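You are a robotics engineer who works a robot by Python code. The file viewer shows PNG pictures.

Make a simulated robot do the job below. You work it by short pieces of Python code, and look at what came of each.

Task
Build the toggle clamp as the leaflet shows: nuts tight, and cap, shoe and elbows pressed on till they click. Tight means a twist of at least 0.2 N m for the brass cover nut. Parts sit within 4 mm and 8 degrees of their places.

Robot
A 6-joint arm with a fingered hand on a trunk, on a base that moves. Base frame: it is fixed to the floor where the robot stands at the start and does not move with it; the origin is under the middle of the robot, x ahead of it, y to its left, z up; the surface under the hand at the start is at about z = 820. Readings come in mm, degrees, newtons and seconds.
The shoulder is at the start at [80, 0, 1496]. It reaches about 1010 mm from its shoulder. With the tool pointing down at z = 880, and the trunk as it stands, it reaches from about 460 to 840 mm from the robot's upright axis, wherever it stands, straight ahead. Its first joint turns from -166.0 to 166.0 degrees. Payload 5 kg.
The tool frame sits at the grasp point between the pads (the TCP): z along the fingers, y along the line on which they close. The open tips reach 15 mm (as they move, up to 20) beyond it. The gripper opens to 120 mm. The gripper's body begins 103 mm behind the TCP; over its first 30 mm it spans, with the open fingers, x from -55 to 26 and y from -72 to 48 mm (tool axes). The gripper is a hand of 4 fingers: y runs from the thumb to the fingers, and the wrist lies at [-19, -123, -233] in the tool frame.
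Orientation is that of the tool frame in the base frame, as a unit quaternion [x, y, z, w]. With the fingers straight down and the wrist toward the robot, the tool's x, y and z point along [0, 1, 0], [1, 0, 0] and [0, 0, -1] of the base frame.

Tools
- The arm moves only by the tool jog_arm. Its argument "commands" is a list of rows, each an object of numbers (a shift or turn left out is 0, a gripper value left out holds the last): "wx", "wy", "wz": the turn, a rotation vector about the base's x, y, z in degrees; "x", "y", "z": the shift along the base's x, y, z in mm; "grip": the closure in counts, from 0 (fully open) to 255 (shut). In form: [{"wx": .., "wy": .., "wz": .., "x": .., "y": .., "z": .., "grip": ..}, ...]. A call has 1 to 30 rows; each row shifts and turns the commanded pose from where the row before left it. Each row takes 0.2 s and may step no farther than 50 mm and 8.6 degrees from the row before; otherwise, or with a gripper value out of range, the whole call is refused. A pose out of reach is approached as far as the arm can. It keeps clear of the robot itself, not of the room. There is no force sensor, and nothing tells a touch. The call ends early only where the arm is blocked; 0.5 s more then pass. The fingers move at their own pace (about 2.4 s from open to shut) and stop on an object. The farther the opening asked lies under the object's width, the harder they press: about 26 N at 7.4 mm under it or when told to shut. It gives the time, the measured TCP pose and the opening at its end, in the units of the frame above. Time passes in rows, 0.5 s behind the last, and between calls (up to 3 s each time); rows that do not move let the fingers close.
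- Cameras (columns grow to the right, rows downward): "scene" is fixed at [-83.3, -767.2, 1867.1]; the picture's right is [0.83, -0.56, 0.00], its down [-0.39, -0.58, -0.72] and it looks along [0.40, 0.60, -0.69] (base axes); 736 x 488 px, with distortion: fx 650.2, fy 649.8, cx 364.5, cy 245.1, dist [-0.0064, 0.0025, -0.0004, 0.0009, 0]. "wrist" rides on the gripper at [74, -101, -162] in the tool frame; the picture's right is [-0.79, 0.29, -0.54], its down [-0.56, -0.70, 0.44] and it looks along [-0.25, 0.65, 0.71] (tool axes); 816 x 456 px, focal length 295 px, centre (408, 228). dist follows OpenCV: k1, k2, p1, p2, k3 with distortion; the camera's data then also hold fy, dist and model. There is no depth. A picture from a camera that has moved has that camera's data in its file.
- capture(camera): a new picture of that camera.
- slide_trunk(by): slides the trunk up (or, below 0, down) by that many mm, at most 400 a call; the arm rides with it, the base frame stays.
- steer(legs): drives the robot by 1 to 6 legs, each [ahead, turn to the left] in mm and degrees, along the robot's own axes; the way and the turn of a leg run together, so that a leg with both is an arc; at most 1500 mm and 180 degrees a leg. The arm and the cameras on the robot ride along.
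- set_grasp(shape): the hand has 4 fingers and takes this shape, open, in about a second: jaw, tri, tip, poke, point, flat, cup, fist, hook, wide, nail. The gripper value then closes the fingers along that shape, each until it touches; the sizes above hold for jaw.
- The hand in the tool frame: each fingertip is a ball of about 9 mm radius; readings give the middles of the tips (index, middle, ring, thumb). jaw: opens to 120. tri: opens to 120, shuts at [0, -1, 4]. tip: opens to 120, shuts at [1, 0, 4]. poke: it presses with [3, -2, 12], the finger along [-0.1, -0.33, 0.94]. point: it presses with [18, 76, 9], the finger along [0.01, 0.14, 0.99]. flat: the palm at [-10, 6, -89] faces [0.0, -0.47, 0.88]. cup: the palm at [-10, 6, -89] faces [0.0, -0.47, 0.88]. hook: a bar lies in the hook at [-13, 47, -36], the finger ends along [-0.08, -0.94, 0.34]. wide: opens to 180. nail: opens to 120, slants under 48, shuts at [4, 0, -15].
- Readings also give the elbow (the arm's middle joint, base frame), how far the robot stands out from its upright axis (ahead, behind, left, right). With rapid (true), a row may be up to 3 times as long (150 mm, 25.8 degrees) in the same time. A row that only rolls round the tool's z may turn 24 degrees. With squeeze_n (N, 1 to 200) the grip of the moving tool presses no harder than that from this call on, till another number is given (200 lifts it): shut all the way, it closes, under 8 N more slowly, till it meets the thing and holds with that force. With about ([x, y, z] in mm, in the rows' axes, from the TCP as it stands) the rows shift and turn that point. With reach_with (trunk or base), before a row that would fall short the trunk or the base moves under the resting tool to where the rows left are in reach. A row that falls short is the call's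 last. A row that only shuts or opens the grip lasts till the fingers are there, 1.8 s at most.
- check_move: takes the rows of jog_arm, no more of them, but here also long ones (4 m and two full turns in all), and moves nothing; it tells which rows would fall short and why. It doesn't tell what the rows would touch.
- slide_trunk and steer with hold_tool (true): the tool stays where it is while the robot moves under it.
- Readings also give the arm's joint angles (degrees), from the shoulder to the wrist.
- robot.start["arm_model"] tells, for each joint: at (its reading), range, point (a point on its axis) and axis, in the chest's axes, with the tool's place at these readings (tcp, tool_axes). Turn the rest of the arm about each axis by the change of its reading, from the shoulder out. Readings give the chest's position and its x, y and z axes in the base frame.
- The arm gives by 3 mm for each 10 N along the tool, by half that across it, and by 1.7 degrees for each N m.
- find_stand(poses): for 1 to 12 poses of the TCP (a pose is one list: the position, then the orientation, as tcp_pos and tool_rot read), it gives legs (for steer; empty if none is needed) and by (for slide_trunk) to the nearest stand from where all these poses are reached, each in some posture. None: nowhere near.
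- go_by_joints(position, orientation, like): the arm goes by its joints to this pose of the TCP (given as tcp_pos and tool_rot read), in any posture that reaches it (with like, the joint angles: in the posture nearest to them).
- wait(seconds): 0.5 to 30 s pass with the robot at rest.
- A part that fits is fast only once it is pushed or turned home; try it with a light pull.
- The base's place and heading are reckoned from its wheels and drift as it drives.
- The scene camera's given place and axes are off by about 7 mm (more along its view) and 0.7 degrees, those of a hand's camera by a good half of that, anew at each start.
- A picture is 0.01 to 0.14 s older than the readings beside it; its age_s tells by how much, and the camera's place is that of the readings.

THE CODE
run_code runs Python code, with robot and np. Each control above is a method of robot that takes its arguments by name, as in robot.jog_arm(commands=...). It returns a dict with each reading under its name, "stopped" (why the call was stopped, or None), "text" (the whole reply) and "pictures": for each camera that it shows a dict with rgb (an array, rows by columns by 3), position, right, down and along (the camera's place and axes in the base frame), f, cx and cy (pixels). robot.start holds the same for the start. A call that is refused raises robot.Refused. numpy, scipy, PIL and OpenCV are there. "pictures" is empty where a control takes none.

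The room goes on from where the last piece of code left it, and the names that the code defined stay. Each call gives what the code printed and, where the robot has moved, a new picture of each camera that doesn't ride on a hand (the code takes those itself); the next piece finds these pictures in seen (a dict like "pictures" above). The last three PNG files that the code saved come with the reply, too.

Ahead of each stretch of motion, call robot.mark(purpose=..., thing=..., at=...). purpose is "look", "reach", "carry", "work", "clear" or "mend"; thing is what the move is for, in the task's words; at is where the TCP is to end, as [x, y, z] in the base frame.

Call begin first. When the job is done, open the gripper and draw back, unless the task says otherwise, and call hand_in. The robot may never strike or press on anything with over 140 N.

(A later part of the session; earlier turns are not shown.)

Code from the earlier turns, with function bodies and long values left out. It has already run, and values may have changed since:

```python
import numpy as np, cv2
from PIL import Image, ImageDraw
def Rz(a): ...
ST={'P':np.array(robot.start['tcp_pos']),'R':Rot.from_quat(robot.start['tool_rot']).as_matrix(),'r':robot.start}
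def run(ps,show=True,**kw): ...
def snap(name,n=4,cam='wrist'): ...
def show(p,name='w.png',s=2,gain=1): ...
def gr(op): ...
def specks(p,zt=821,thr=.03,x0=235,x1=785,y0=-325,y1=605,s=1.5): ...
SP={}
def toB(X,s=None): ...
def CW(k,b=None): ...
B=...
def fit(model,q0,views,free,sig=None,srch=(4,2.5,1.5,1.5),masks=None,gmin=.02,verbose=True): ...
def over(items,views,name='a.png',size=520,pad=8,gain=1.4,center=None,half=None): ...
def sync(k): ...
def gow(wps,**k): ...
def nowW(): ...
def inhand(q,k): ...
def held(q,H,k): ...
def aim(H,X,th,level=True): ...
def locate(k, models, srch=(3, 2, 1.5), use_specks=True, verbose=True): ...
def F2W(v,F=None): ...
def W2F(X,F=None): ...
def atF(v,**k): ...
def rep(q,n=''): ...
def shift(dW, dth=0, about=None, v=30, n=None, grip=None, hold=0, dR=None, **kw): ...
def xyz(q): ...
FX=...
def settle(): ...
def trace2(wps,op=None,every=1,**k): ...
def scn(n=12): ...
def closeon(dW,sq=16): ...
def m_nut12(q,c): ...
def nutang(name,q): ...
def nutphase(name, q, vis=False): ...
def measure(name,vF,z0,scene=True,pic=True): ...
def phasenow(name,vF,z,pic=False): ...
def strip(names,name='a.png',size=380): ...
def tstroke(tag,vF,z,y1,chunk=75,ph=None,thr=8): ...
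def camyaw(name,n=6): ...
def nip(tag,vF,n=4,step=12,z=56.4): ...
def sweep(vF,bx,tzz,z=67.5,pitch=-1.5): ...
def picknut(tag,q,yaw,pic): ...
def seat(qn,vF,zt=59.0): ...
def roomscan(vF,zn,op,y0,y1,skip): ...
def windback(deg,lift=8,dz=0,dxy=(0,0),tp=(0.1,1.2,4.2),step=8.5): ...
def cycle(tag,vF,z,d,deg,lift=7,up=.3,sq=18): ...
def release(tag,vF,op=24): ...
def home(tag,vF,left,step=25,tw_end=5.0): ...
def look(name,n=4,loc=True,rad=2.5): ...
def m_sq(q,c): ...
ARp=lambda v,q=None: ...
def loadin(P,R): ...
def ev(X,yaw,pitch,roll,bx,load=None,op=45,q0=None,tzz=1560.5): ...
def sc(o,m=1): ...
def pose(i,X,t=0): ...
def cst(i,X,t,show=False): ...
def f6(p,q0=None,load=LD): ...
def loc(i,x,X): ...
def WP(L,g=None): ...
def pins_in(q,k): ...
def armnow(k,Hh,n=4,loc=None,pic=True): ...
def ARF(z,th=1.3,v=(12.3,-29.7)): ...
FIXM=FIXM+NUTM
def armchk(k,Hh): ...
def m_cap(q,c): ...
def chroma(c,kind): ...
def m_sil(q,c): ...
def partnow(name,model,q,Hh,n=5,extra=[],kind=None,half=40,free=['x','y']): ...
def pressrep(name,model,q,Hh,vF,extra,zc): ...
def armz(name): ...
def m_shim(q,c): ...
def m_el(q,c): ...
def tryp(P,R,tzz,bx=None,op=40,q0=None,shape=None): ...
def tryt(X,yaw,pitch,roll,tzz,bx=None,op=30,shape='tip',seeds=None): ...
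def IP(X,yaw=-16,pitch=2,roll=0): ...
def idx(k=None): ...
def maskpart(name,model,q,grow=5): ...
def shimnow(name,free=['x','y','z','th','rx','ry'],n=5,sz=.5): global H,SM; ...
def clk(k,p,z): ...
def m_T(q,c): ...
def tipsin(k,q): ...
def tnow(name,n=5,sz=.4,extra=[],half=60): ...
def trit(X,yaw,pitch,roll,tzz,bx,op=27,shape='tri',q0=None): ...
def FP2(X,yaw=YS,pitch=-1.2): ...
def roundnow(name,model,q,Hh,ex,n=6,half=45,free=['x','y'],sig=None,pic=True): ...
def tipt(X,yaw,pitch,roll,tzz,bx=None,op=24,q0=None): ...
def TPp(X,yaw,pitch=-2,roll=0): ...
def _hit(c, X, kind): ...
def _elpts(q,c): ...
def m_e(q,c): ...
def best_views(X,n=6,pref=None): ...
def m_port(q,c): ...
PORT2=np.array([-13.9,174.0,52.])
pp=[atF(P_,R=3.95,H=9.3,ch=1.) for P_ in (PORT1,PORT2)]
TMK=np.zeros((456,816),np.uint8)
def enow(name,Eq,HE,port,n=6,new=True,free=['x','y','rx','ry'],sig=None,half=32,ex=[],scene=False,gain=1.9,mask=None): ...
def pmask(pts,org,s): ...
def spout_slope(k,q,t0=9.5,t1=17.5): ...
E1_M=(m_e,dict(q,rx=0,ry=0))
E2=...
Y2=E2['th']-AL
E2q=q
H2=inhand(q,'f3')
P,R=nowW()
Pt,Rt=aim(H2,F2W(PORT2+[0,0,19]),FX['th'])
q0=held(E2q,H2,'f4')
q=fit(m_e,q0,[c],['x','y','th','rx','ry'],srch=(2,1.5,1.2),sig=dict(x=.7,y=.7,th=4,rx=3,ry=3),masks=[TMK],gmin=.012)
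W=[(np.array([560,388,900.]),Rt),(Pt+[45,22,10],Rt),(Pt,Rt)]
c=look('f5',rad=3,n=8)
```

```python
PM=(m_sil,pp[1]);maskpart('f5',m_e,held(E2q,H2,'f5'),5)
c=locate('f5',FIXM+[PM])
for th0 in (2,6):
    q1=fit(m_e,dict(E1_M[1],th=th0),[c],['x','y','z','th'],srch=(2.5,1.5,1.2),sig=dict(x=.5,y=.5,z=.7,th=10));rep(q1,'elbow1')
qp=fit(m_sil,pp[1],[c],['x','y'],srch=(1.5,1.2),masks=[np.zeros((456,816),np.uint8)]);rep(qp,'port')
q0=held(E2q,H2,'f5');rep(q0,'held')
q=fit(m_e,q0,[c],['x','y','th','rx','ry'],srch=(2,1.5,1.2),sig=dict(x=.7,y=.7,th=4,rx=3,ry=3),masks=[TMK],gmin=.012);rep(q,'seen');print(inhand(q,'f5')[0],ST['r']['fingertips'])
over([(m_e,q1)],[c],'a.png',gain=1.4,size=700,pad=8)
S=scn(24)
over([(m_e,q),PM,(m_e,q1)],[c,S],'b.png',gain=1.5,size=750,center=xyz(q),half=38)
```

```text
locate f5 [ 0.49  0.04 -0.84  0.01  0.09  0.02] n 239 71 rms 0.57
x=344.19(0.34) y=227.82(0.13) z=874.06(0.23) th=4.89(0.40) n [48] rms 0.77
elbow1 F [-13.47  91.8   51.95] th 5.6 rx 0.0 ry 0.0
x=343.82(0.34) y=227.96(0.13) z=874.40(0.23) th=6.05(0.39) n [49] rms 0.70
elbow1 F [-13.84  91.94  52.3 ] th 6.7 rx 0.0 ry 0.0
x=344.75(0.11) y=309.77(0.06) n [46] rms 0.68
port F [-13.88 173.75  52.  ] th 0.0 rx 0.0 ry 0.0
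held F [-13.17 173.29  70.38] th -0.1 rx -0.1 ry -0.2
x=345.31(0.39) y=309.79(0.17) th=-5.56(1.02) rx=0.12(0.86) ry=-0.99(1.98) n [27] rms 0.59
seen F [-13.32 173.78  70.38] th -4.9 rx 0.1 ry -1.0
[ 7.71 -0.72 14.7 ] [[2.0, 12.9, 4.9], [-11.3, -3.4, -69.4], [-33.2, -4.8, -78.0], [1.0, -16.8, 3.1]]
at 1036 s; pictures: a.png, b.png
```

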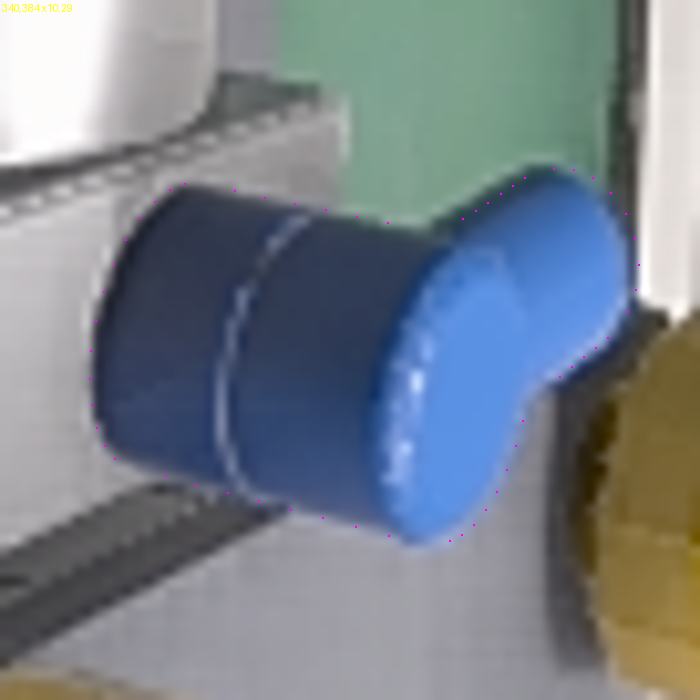

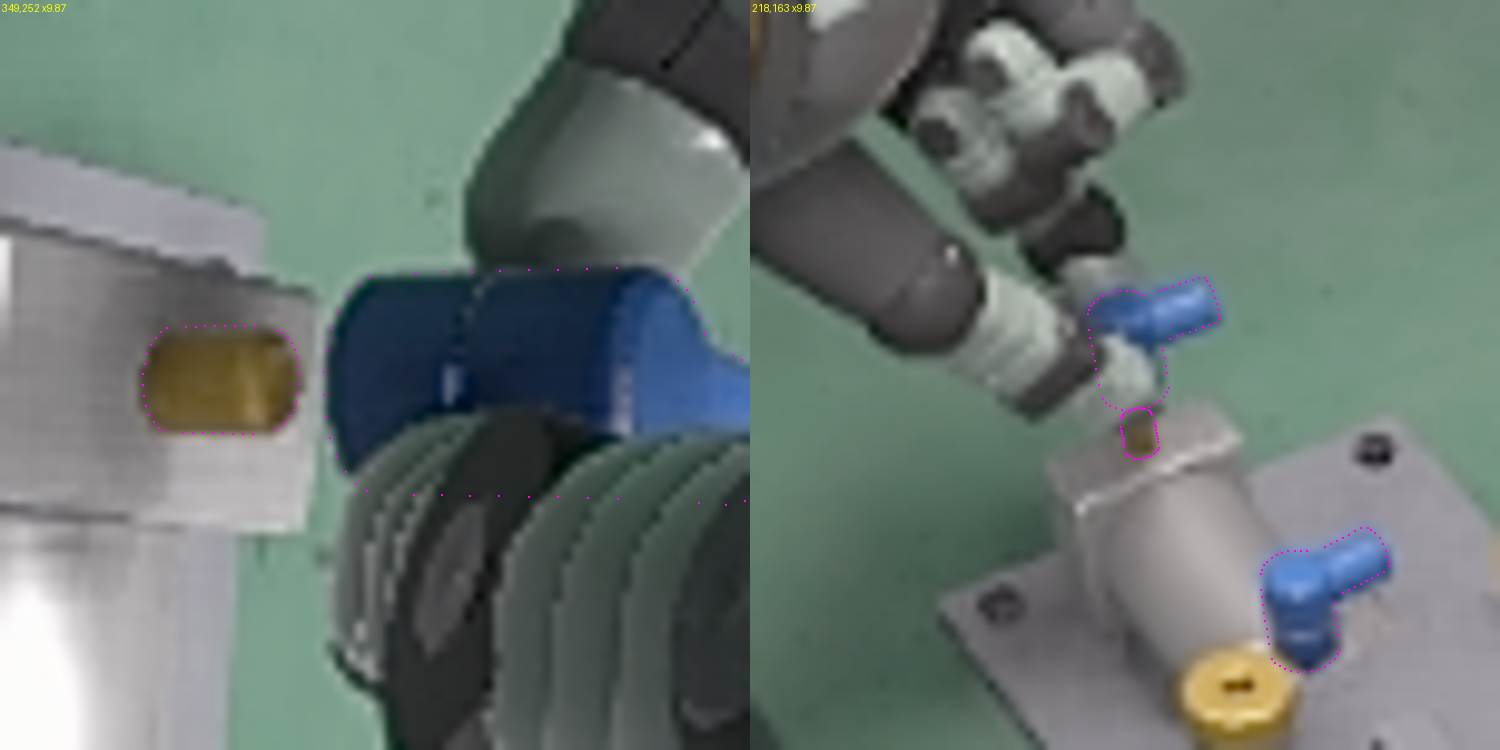

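```python
E1f=q1;PORT2=np.array([-13.88,173.85,52.]);pp[1]=atF(PORT2,R=3.95,H=9.3,ch=1.);PM=(m_sil,pp[1])
E2q=dict(q,rx=0,ry=-.3);H2=inhand(E2q,'f5');sync('f5')
def e2now(name,n=8,free=['x','y','th','rx','ry'],sig=None,port=True,e1=True):
    p=snap(name,n);p['seg']=ST['seg'];SP[name]=specks(CW(name),B['tz'],thr=.02)
    maskpart(name,m_e,held(E2q,H2,name),5);c=locate(name,FIXM+([PM] if port else []))
    q0=held(E2q,H2,name);rep(q0,'held')
    q=fit(m_e,q0,[c],free,srch=(2,1.5,1.2),sig=sig or dict(x=.5,y=.7,th=4,rx=2,ry=1),masks=[TMK],gmin=.012);rep(q,'seen')
    P,R=nowW();print('inhand',inhand(q,name)[0],'cmd',W2F(P+R@H2[0]),'tips',ST['r']['fingertips'][0],ST['r']['fingertips'][3])
    if e1:rep(fit(m_e,E1f,[c],['x','y','z','th'],srch=(2,1.5,1.2),sig=dict(x=.4,y=.5,z=.5,th=10),verbose=False),'elbow1')
    over([(m_e,q),PM],[c,scn(16)],gain=1.5,size=700,center=xyz(q)+[0,0,9],half=38)
    return q0,q
shift(F2W(PORT2+[0,0,11.6])-xyz(E2q),dth=FX['th']-E2q['th'],about=xyz(E2q),v=20,hold=1)
q0,q=e2now('f6')
```

```text
sync [ 0.66 -0.68 -0.63] [-0.1  -0.23 -0.13]
t 1037.0 tcp [339.3 313.8 903.2] err [-1.02  1.    0.72] [ 0.04 -0.04  0.46] open 14.2 q [-45.0, 6.4, 0.0, 132.5, -10.3, -90.8, -35.8] chest [-128.4, 0.2, 1274.7]  
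locate f6 [ 0.13  0.54  0.82 -0.03  0.14  0.06] n 208 67 rms 0.62
held F [-14.   173.73  64.08] th 0.4 rx -0.0 ry -0.3
x=344.63(0.21) y=309.74(0.17) th=-0.30(0.76) rx=0.32(0.74) ry=-0.51(0.91) n [26] rms 0.54
seen F [-14.   173.72  64.08] th 0.4 rx 0.3 ry -0.5
inhand [ 7.71 -0.73 14.7 ] cmd [-13.88 173.85  63.6 ] tips [2.0, 12.9, 4.9] [1.0, -16.8, 3.1]
elbow1 F [-13.7   91.72  52.25] th 6.0 rx 0.0 ry 0.0
at 1037 s; pictures: scene, a.png
```

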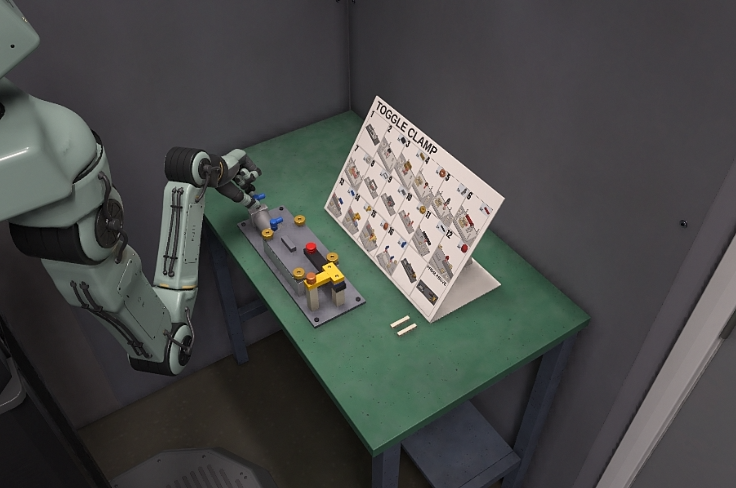

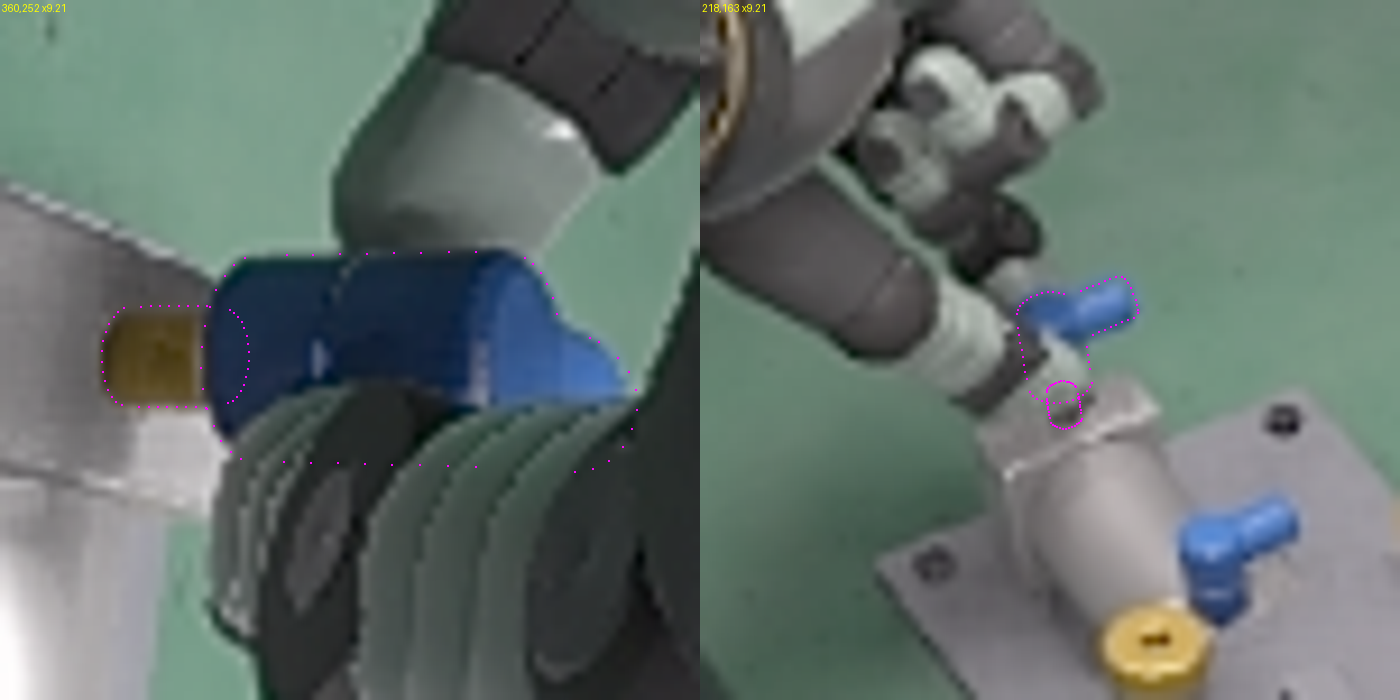

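```python
P,R=ST['P'],ST['R']
run([(P+[.1,.1,-z],R,None) for z in (1.6,3.4,5.2,5.2)])
q0,q=e2now('f7',port=False)
```

```text
t 1037.9 tcp [339.4 313.8 897.2] err [-1.02  0.9  -0.08] [ 0.04 -0.04  0.46] open 14.3 q [-45.1, 5.9, 0.0, 132.0, -10.4, -89.8, -35.6] chest [-128.6, 0.1, 1274.7]  
locate f7 [ 0.17  0.57  0.61  0.    0.19 -0.01] n 174 62 rms 0.63
held F [-13.55 174.51  59.22] th 0.3 rx -0.0 ry -0.4
x=345.96(0.21) y=310.31(0.17) th=1.88(0.73) rx=-0.82(0.74) ry=-0.02(0.91) n [26] rms 0.61
seen F [-12.68 174.3   59.22] th 2.6 rx -0.8 ry -0.0
inhand [ 6.97 -0.56 15.17] cmd [-13.78 173.95  58.4 ] tips [2.0, 12.9, 4.9] [1.0, -16.8, 3.1]
elbow1 F [-13.74  92.1   52.29] th 6.3 rx 0.0 ry 0.0
at 1038 s; pictures: scene, a.png
```

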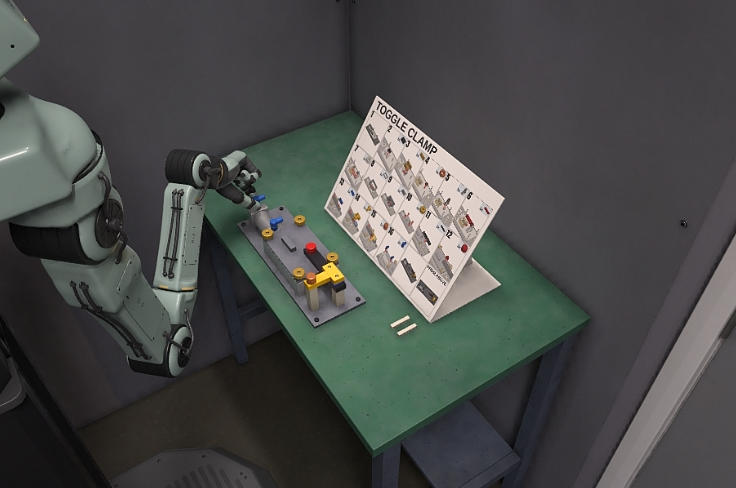

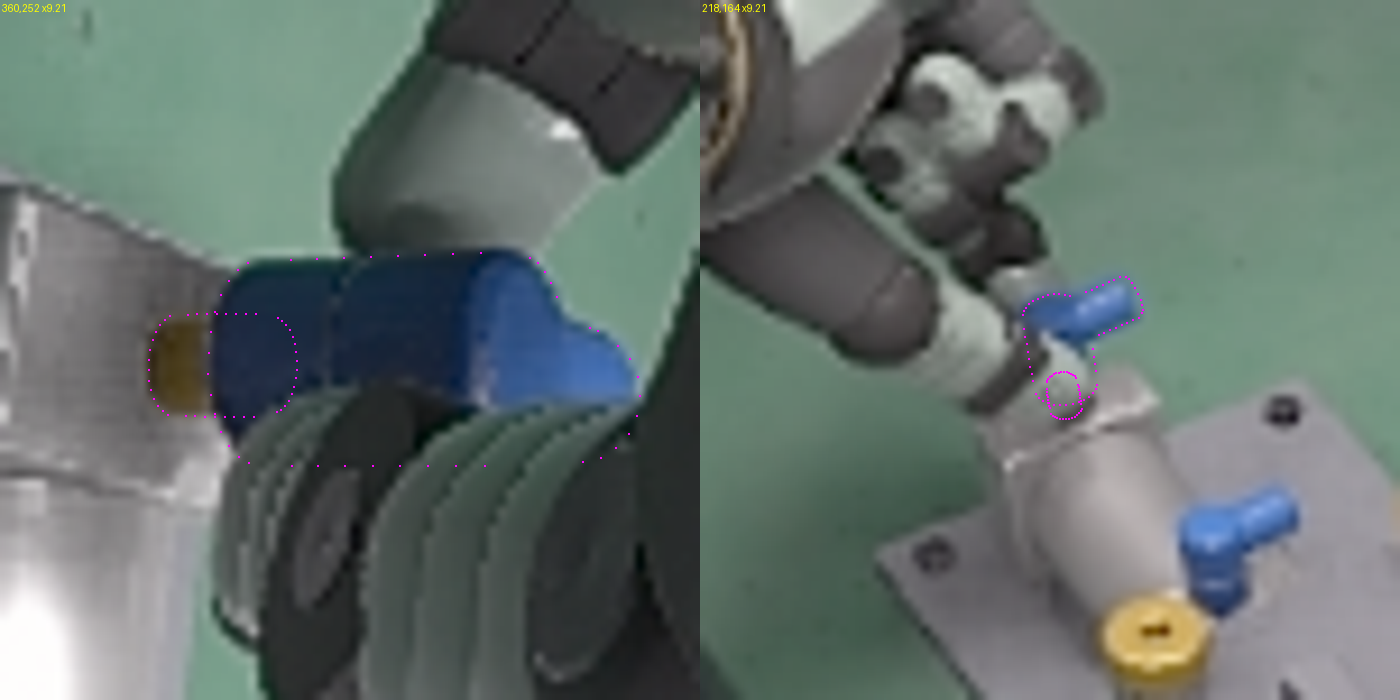

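```python
P,R=ST['P'],ST['R']
run([(P+[.4,-.3,-z],R,None) for z in (.8,2.3,3.8,3.8)])
q0,q=e2now('f8',port=False,free=['x','y','z','th','rx','ry'],sig=dict(x=.4,y=.7,z=.5,th=4,rx=2,ry=2))
```

```text
t 1038.8 tcp [339.5 313.9 893.7] err [-1.32  1.3   0.22] [-0.05  0.09  0.42] open 14.3 q [-45.0, 5.6, 0.0, 131.6, -10.3, -89.1, -35.6] chest [-128.4, 0.2, 1274.7]  
locate f8 [-0.41  0.24 -0.49  0.01  0.01  0.02] n 156 65 rms 0.58
held F [-12.85 174.47  55.08] th 0.4 rx -0.0 ry -0.3
x=345.90(0.35) y=310.19(0.18) z=877.32(0.26) th=0.70(0.86) rx=-0.76(0.76) ry=-0.63(1.64) n [24] rms 0.44
seen F [-12.73 174.19  55.22] th 1.4 rx -0.8 ry -0.6
inhand [ 7.45 -0.93 14.7 ] cmd [-13.38 173.66  54.6 ] tips [2.0, 12.9, 4.9] [1.0, -16.8, 3.1]
elbow1 F [-13.53  92.15  51.94] th 3.8 rx 0.0 ry 0.0
at 1039 s; pictures: scene, a.png
```

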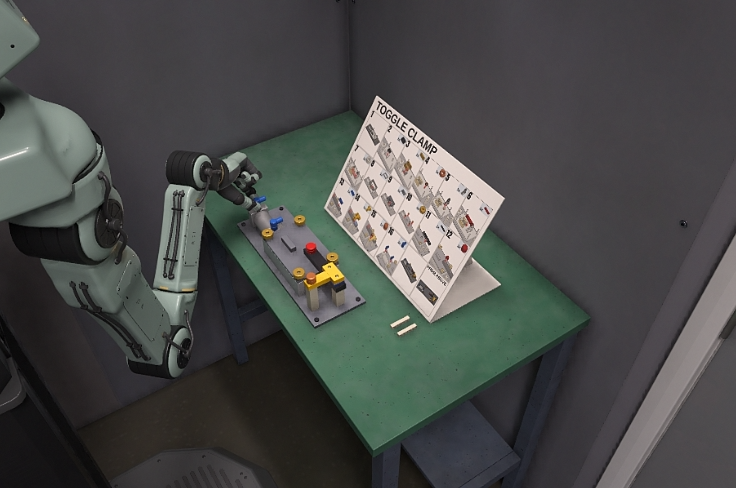

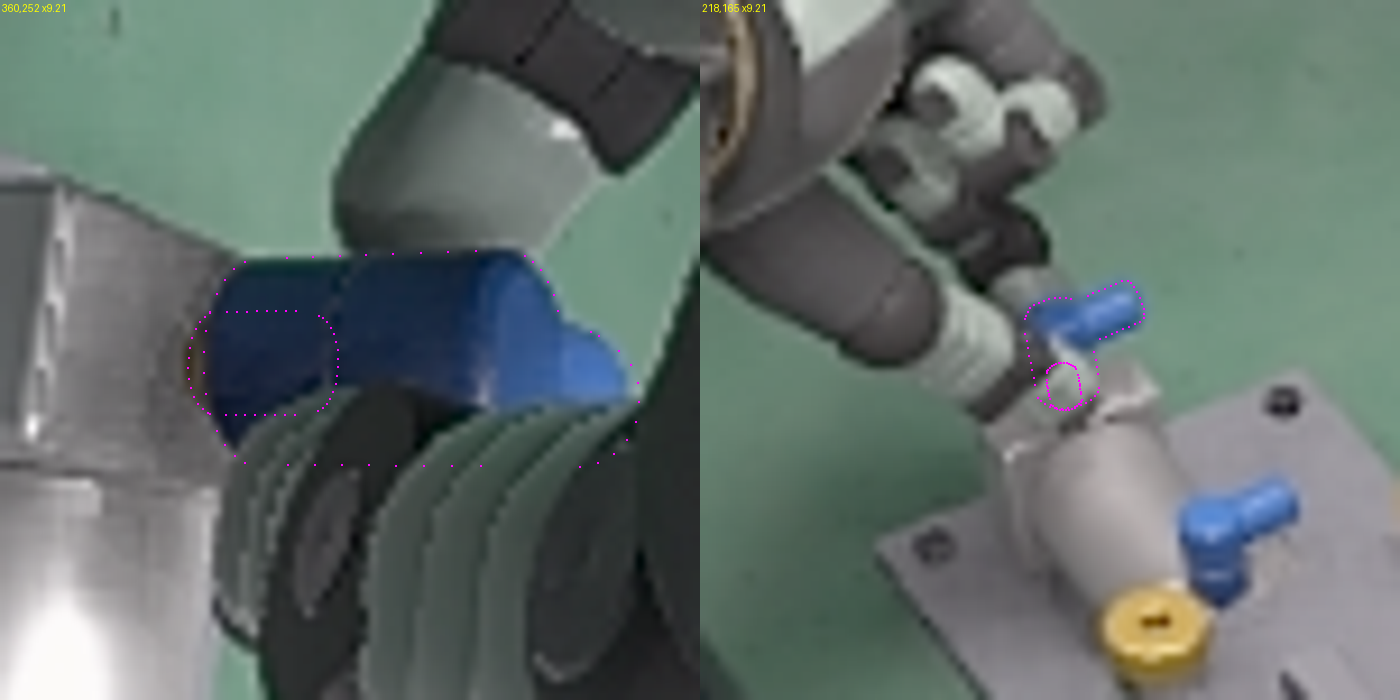

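```python
shift([-.2,-.1,-1.5],dth=-1.2,about=xyz(q),n=2,hold=3,squeeze_n=18);settle()
q0,q=e2now('f9',port=False,free=['x','y','z','th','rx','ry'],sig=dict(x=.4,y=.7,z=.5,th=4,rx=1.5,ry=1.5))
```

```text
t 1039.9 tcp [340.1 313.7 891.7] err [-0.52  1.17 -0.28] [-0.12  0.15  0.24] open 12.3 q [-45.7, 5.5, 0.0, 131.3, -11.7, -89.1, -34.2] chest [-128.4, 0.3, 1274.7]  
t 1040.4 tcp [340.2 313.7 891.8] err [-0.42  1.17 -0.18] [-0.12  0.15  0.24] open 12.3 q [-45.6, 5.5, 0.0, 131.3, -11.7, -89.0, -34.2] chest [-128.4, 0.3, 1274.7]  
locate f9 [ 0.24 -0.11  0.29 -0.03  0.05 -0.07] n 164 63 rms 0.62
held F [-13.12 174.77  53.08] th -0.8 rx -0.0 ry -0.4
x=345.91(0.35) y=310.72(0.18) z=875.91(0.25) th=-0.74(0.83) rx=1.14(0.74) ry=0.15(1.33) n [26] rms 0.69
seen F [-12.73 174.72  53.81] th -0.1 rx 1.1 ry 0.1
inhand [ 7.01 -0.59 14.28] cmd [-13.59 173.57  53.1 ] tips [1.8, 12.6, 4.7] [-0.6, -16.2, 2.3]
elbow1 F [-13.62  92.22  52.04] th 5.8 rx 0.0 ry 0.0
at 1040 s; pictures: scene, a.png
```

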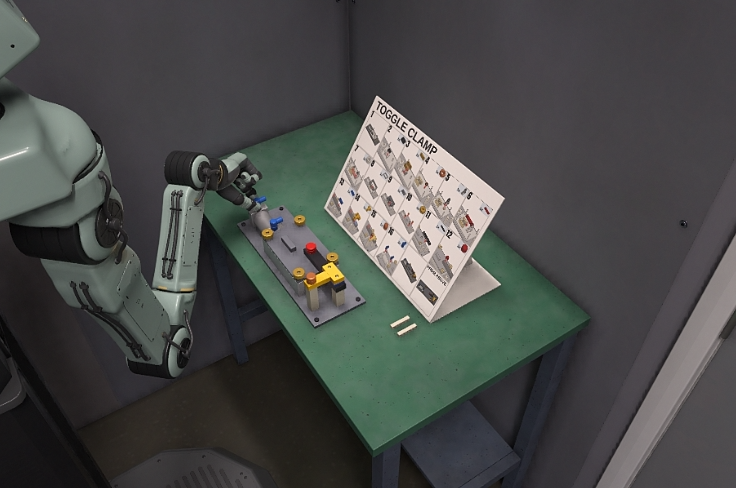

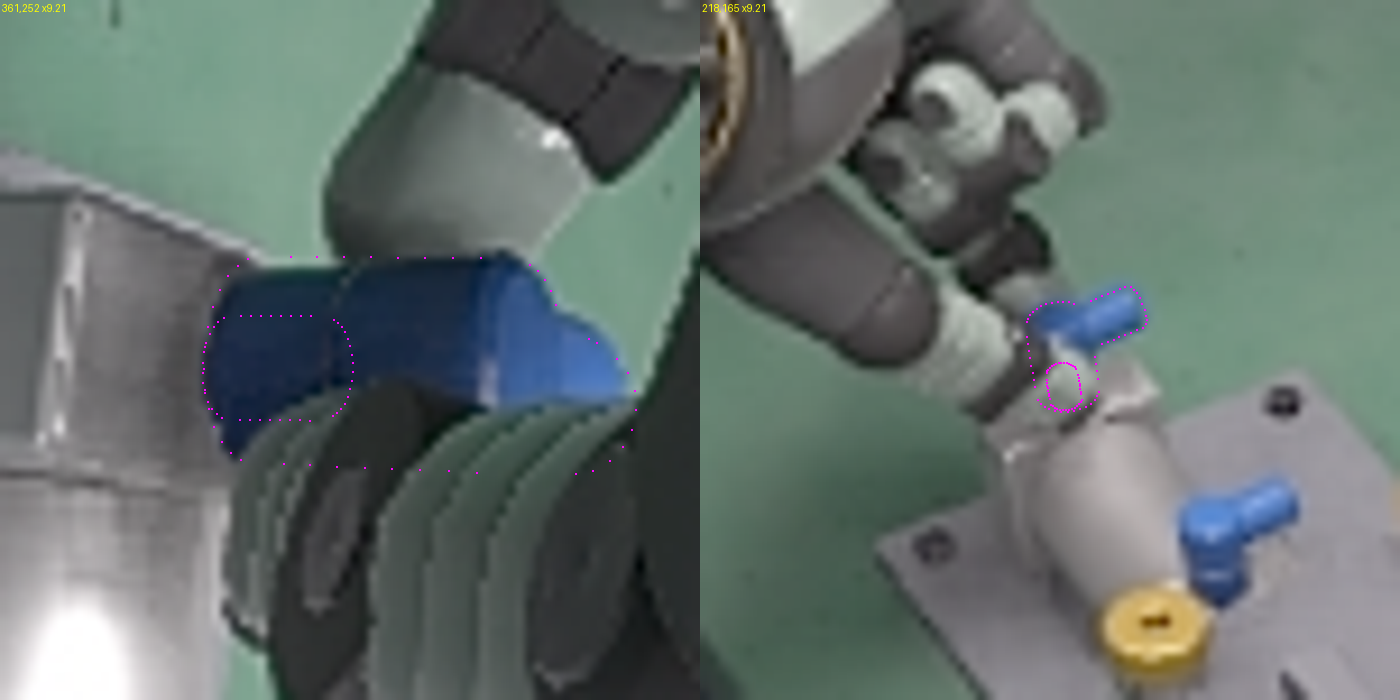

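```python
c=CW('f9');qq=fit(m_e,dict(q,rx=-3,y=q['y']-1),[c],['x','y','z','th','rx','ry'],srch=(1.5,1.2),sig=dict(x=.4,y=.7,z=.5,th=4,rx=2,ry=1.5),masks=[TMK],gmin=.012);rep(qq)
E2q=qq;H2=inhand(qq,'f9')
shift([-.4,-.9,-.3],n=1,hold=1)
q0,q=e2now('f10',port=False,free=['x','y','z','th','rx','ry'],sig=dict(x=.4,y=.7,z=.5,th=4,rx=3,ry=1.5))
```

```text
x=346.01(0.35) y=309.61(0.18) z=875.95(0.24) th=-1.21(0.88) rx=-2.56(0.80) ry=-0.20(1.31) n [25] rms 0.50
 F [-12.62 173.61  53.85] th -0.5 rx -2.6 ry -0.2
t 1041.3 tcp [339.8 313.2 891.6] err [-0.43  1.57 -0.08] [-0.07  0.02  0.38] open 12.3 q [-45.6, 5.4, 0.0, 131.4, -11.6, -89.0, -34.2] chest [-128.3, 0.6, 1274.7]  
locate f10 [ 0.25 -0.19  0.18  0.1   0.18 -0.05] n 168 62 rms 0.61
held F [-12.8  173.16  53.76] th -0.5 rx -2.5 ry -0.2
x=345.97(0.35) y=309.73(0.19) z=875.97(0.25) th=0.15(1.05) rx=-1.68(0.83) ry=-0.52(1.33) n [25] rms 0.63
seen F [-12.66 173.72  53.87] th 0.8 rx -1.7 ry -0.5
inhand [ 6.53 -0.96 14.4 ] cmd [-13.48 171.5   53.57] tips [1.8, 12.6, 4.7] [-0.3, -15.3, 2.3]
elbow1 F [-13.52  92.26  52.05] th 5.6 rx 0.0 ry 0.0
at 1041 s; pictures: scene, a.png
```

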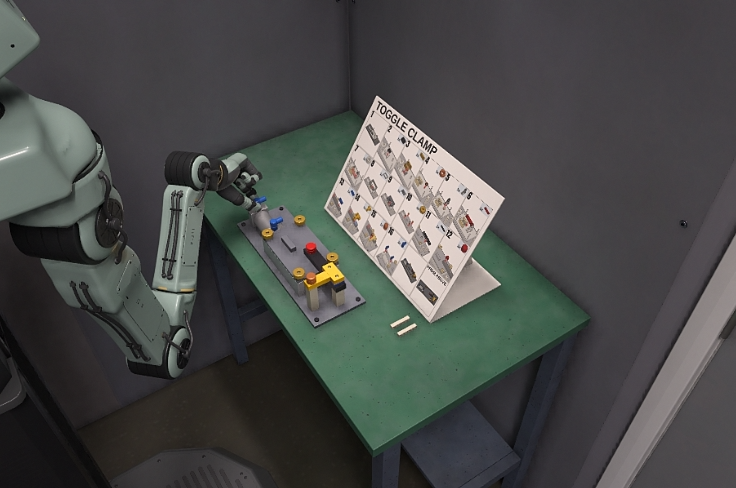

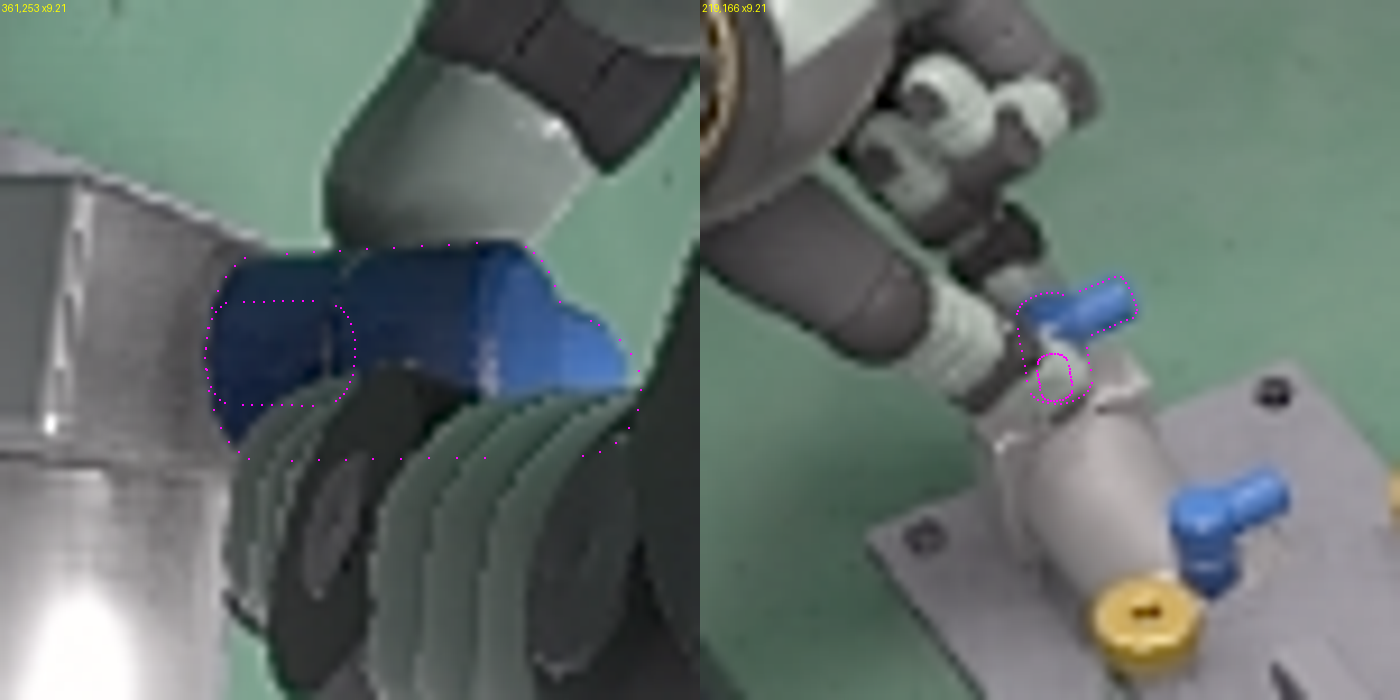

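```python
E2q=q;H2=inhand(q,'f10')
robot.mark(purpose='work',thing='second blue elbow (press home)',at=list(map(float,ST['P']+[0,0,-7.5])))
shift([0,0,-4.2],v=9,hold=1)
FR=['x','y','z','th','rx','ry'];SG=dict(x=.25,y=.5,z=1.5,th=4,rx=3,ry=1.5)
q0,q=e2now('f11',port=False,free=FR,sig=SG,e1=False);Image.open('a.png').save('b.png')
shift([0,0,-3.2],v=8,hold=1)
q0,q=e2now('f12',port=False,free=FR,sig=SG,e1=False)
```

```text
t 1042.3 tcp [338.5 314.3 888.6] err [-1.73  2.67  1.12] [ 0.18 -0.15  0.24] open 10.8 q [-45.6, 5.0, 0.0, 131.3, -11.7, -88.3, -34.1] chest [-128.7, 0.3, 1274.8]  
locate f11 [-0.26  0.28  0.95 -0.    0.09  0.02] n 162 63 rms 0.59
held F [-13.13 173.18  52.01] th 0.8 rx -1.6 ry -0.6
x=345.51(0.24) y=309.38(0.21) z=873.99(0.23) th=2.00(0.76) rx=-0.68(0.90) ry=-0.96(1.39) n [24] rms 0.54
seen F [-13.11 173.38  51.89] th 2.7 rx -0.7 ry -1.0
inhand [ 6.66 -0.78 14.48] cmd [-13.33 172.06  49.47] tips [1.7, 13.2, 4.8] [0.4, -14.4, 3.1]
t 1043.2 tcp [338.2 313.6 888.2] err [-2.03  1.97  3.92] [ 0.36 -0.34  0.28] open 10.7 q [-45.7, 4.7, 0.0, 131.3, -11.8, -87.8, -33.9] chest [-128.3, 0.5, 1276.8]  
locate f12 [-0.49  0.95 -0.47 -0.03  0.12 -0.07] n 175 63 rms 0.60
held F [-13.38 173.33  51.15] th 0.8 rx -1.4 ry -0.8
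x=345.32(0.24) y=309.50(0.19) z=874.12(0.22) th=-0.68(0.84) rx=-0.52(0.88) ry=-0.53(1.36) n [25] rms 0.64
seen F [-13.31 173.49  52.02] th -0.0 rx -0.5 ry -0.5
inhand [ 6.08 -0.75 13.67] cmd [-13.33 172.06  46.27] tips [1.7, 13.2, 4.8] [0.4, -14.4, 3.1]
at 1043 s; pictures: scene, b.png, a.png
```

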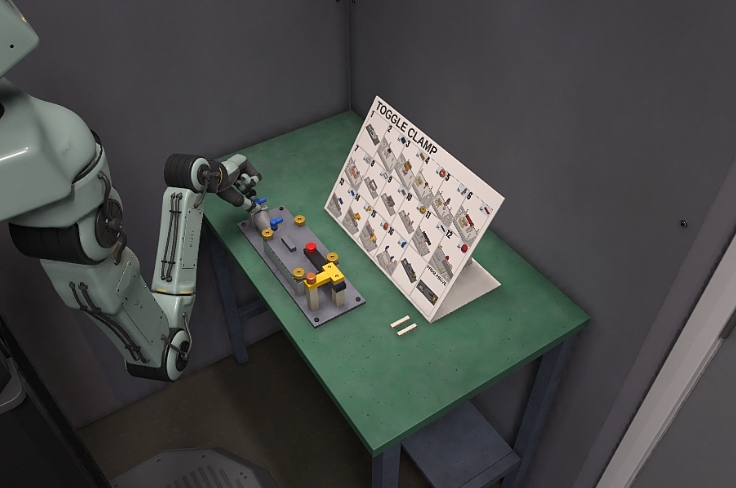

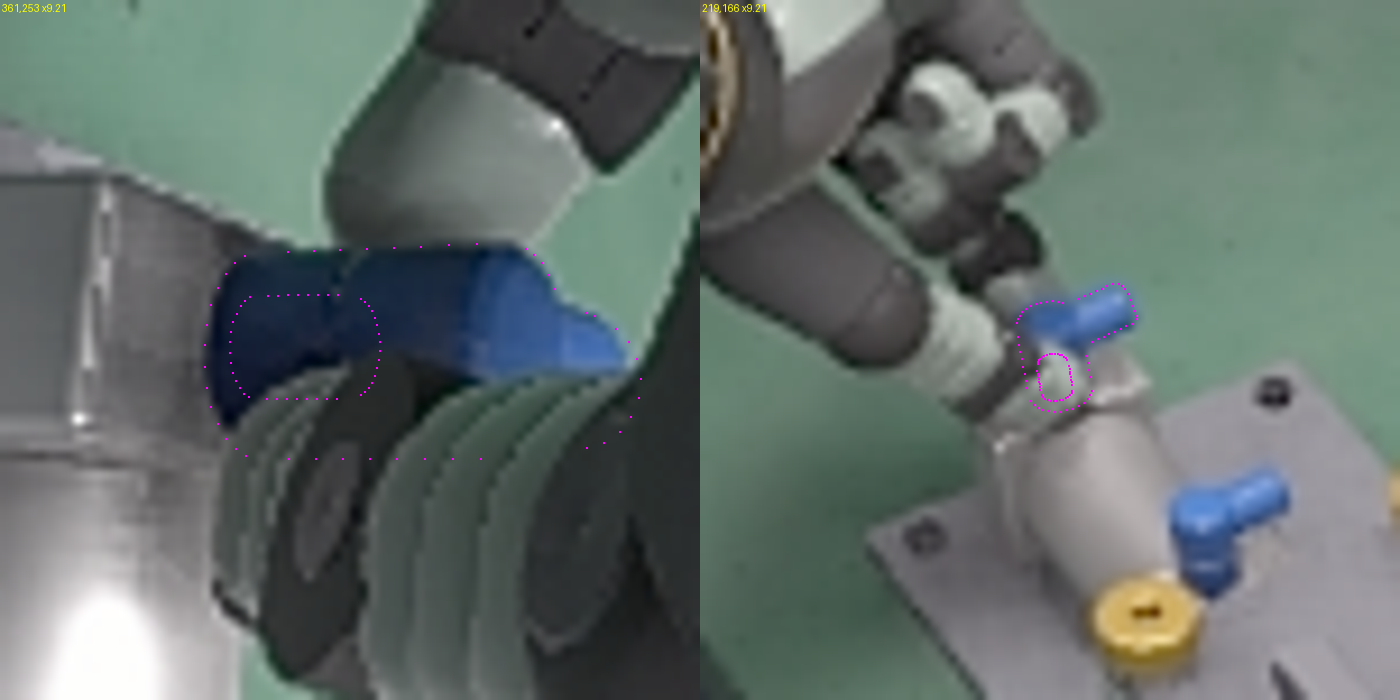

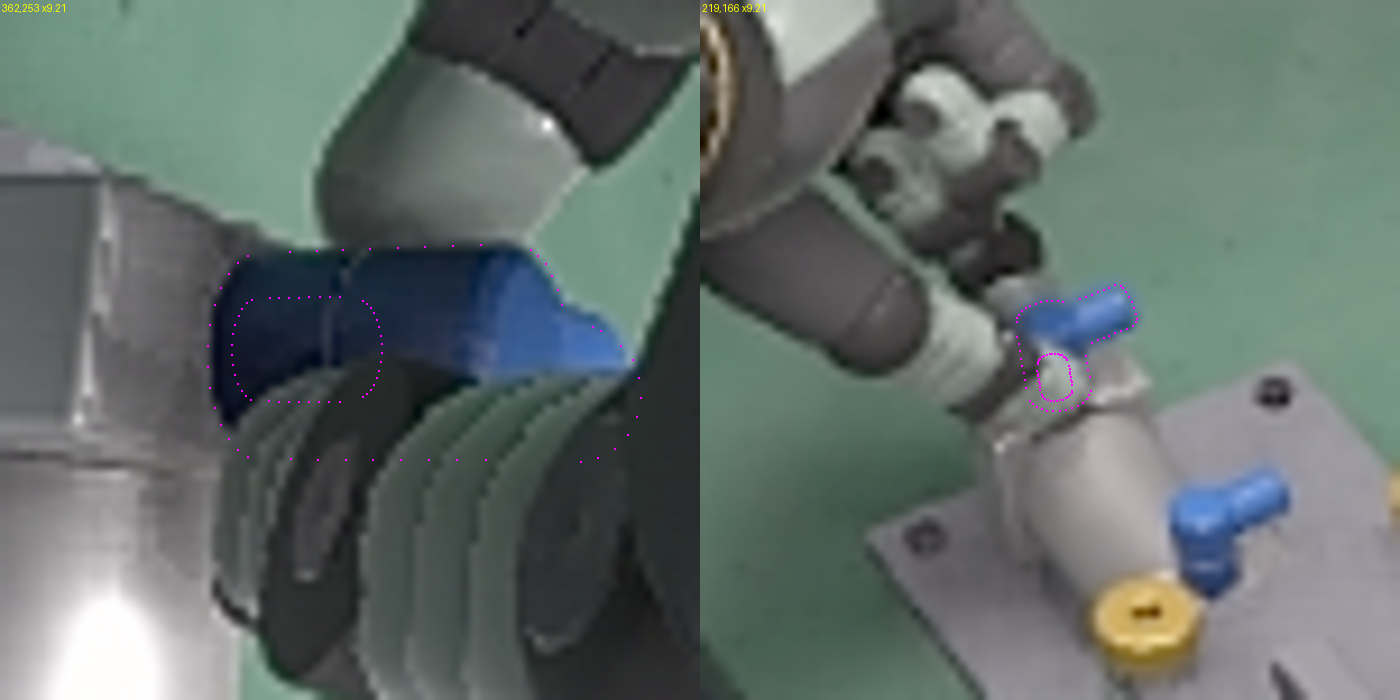

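```python
robot.mark(purpose='work',thing='second blue elbow (light pull)',at=list(map(float,ST['P']+[0,0,7.6])))
shift([0,.6,7.6],v=14,hold=1)
q0,q=e2now('f13',port=False,free=FR,sig=SG,e1=True)
```

```text
t 1044.1 tcp [338.5 313.9 890.5] err [-1.72  1.67 -1.38] [-0.15  0.04  0.24] open 10.7 q [-45.6, 5.3, 0.0, 131.3, -11.7, -88.8, -34.2] chest [-128.7, 1.3, 1275.2]  
locate f13 [-0.67  0.92  0.31  0.01  0.14  0.02] n 161 62 rms 0.64
held F [-12.9  173.77  52.19] th 0.8 rx -1.7 ry -0.5
x=345.78(0.24) y=310.08(0.19) z=873.78(0.23) th=2.71(0.70) rx=0.33(0.77) ry=-0.65(1.38) n [26] rms 0.47
seen F [-12.86 174.08  51.68] th 3.4 rx 0.3 ry -0.6
inhand [ 6.89 -0.68 14.79] cmd [-13.34 172.66  53.87] tips [1.7, 13.2, 4.8] [1.1, -15.0, 3.5]
elbow1 F [-13.56  92.38  52.05] th 5.9 rx 0.0 ry 0.0
at 1044 s; pictures: scene, a.png
```

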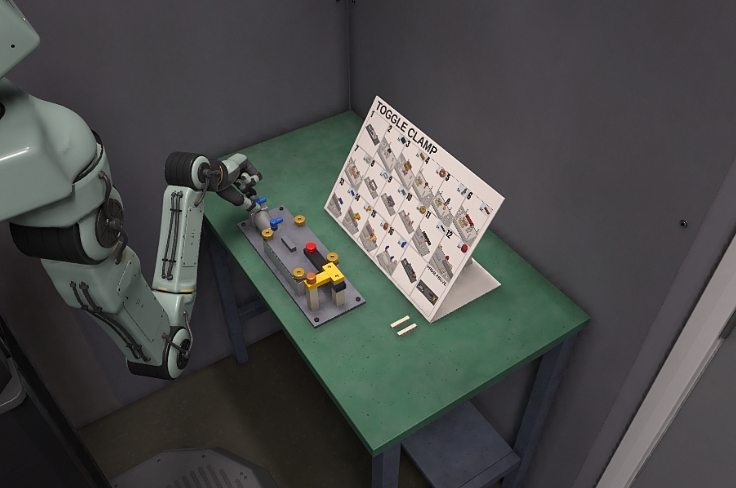

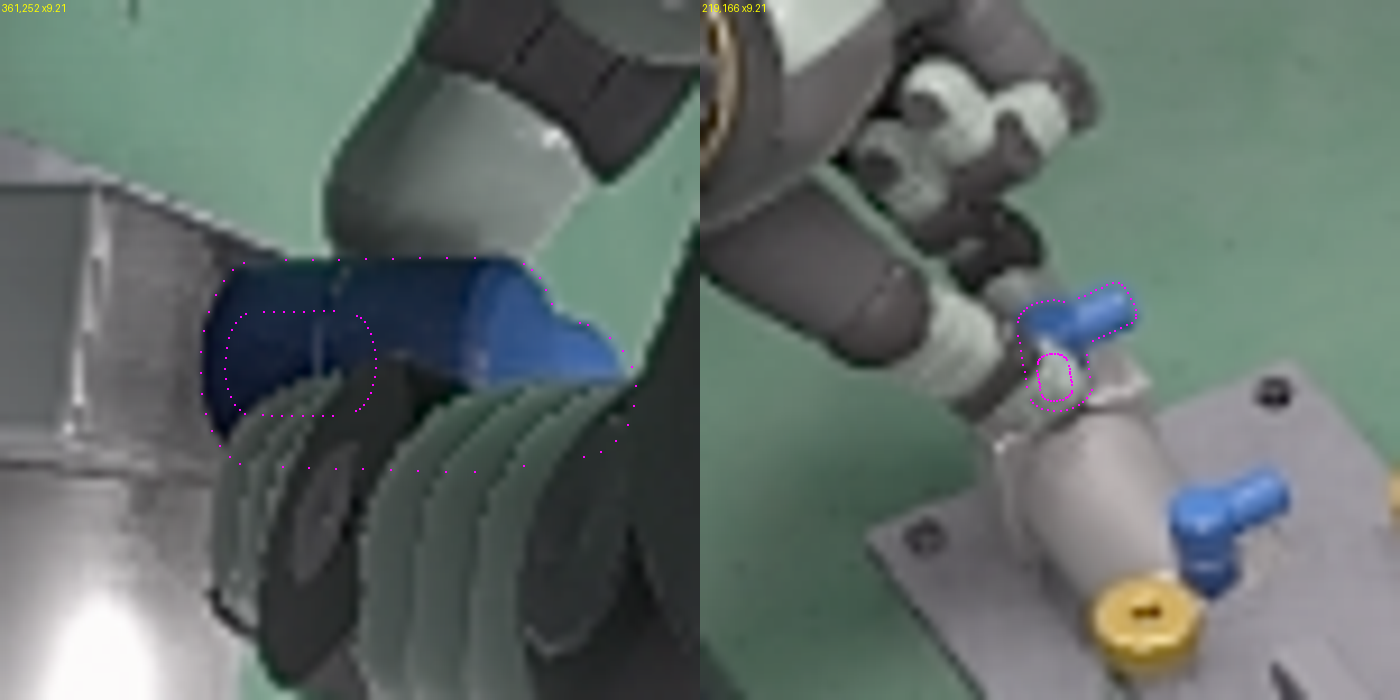

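```python
E2f=q;P0,R0_=nowW()
Wf=[(P0+[0,0,30],R0_,gr(30)),TPp([325,305,1000],35,-2,-8)+(gr(70),)]
ps=trace2(Wf,op=60,v=[60,130],every=3)
for tzz in (1275,):print(tipt([325,305,1000],35,-2,-8,tzz)[:2])
```

```text
0 [344. 310. 895.] [-46.   6.   0. 132. -12. -90. -34.] e0 leaf 156(fing) wall 223(fing) 
3 [342. 310. 928.] [-45.  10.   0. 134. -12. -97. -32.] e0 leaf 171(fing) wall 224(fing) 
6 [332. 307. 973.] [ -45.   19.    0.  136.  -14. -113.  -17.] e0 leaf 191(fing) wall 236(fing) 
9 [ 325.  305. 1005.] [ -43.   25.    0.  137.  -14. -115.   -6.] e47 leaf 206(fing) wall 248(fing) 
(array([ -43.3 ,   25.43,    0.  ,  136.77,  -13.93, -115.  ,   -5.97]), np.float64(47.270292181249495))
at 1044 s; pictures: none, as the robot has not moved
```

```python
Wf=[(P0+[0,0,28],R0_,gr(32)),TPp([350,292,962],58,-2,-20)+(gr(70),)]
ps=trace2(Wf,op=60,v=[60,110],every=2)
if True:
    robot.mark(purpose='clear',thing='second blue elbow',at=list(map(float,ps[-1][0])))
    P,R=ST['P'],ST['R']
    run([(P+[0,0,-1.6],R,None),(P+[0,0,-1.6],R,gr(32)),(P+[0,0,-1.6],R,gr(32))])
    gow(Wf,op=60,v=[60,110],hold=1);settle()
    c=look('g0',rad=3,n=10);show(c,'w.png',2,gain=1.2)
```

```text
0 [344. 310. 895.] [-46.   6.   0. 132. -12. -90. -34.] e0 leaf 156(fing) wall 223(fing) 
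2 [344. 310. 914.] [-45.   8.   0. 133. -12. -94. -35.] e0 leaf 164(fing) wall 223(fing) 
4 [347. 300. 947.] [ -41.   14.    0.  135.   -7. -104.  -32.] e0 leaf 172(fing) wall 235(fing) 
6 [349. 293. 966.] [ -38.   18.    0.  136.   -3. -111.  -28.] e0 leaf 176(fing) wall 244(fing) 
t 1046.0 tcp [338.5 313.5 890.7] err [-1.72  1.27  0.42] [-0.15  0.04  0.24] open 33.3 q [-45.6, 5.2, 0.0, 131.3, -11.7, -88.8, -34.2] chest [-128.8, 1.2, 1275.3]  
sim rows 8 ikerr 0.0 {'leaf': (155, 'fing', 0), 'wall': (223, 'fing', 1), 'table': (116, 'upper', 6), 'q2': (31, 'col', 0)} q [ -38.06   18.02    0.    135.65   -2.66 -110.52  -28.24]
t 1048.4 tcp [344.8 297.4 964.1] err [-1.08  2.28 -2.49] [ 0.43 -0.03  0.39] open 66.9 q [-38.1, 17.7, 0.0, 135.6, -2.2, -109.9, -28.1] chest [-128.8, 1.1, 1275.3]  
t 1048.9 tcp [344.8 297.4 964.1] err [-1.08  2.28 -2.49] [ 0.43 -0.03  0.39] open 66.9 q [-38.1, 17.7, 0.0, 135.6, -2.2, -109.9, -28.1] chest [-128.8, 1.1, 1275.3]  
obs {'g0': 99} rms 0.60
  g0 [-0.69  0.22 -0.06 -0.08  0.12 -0.08]
 seg 11 [ 2.98 -2.32 -0.21 -0.09]
at 1049 s; pictures: scene, w.png
```

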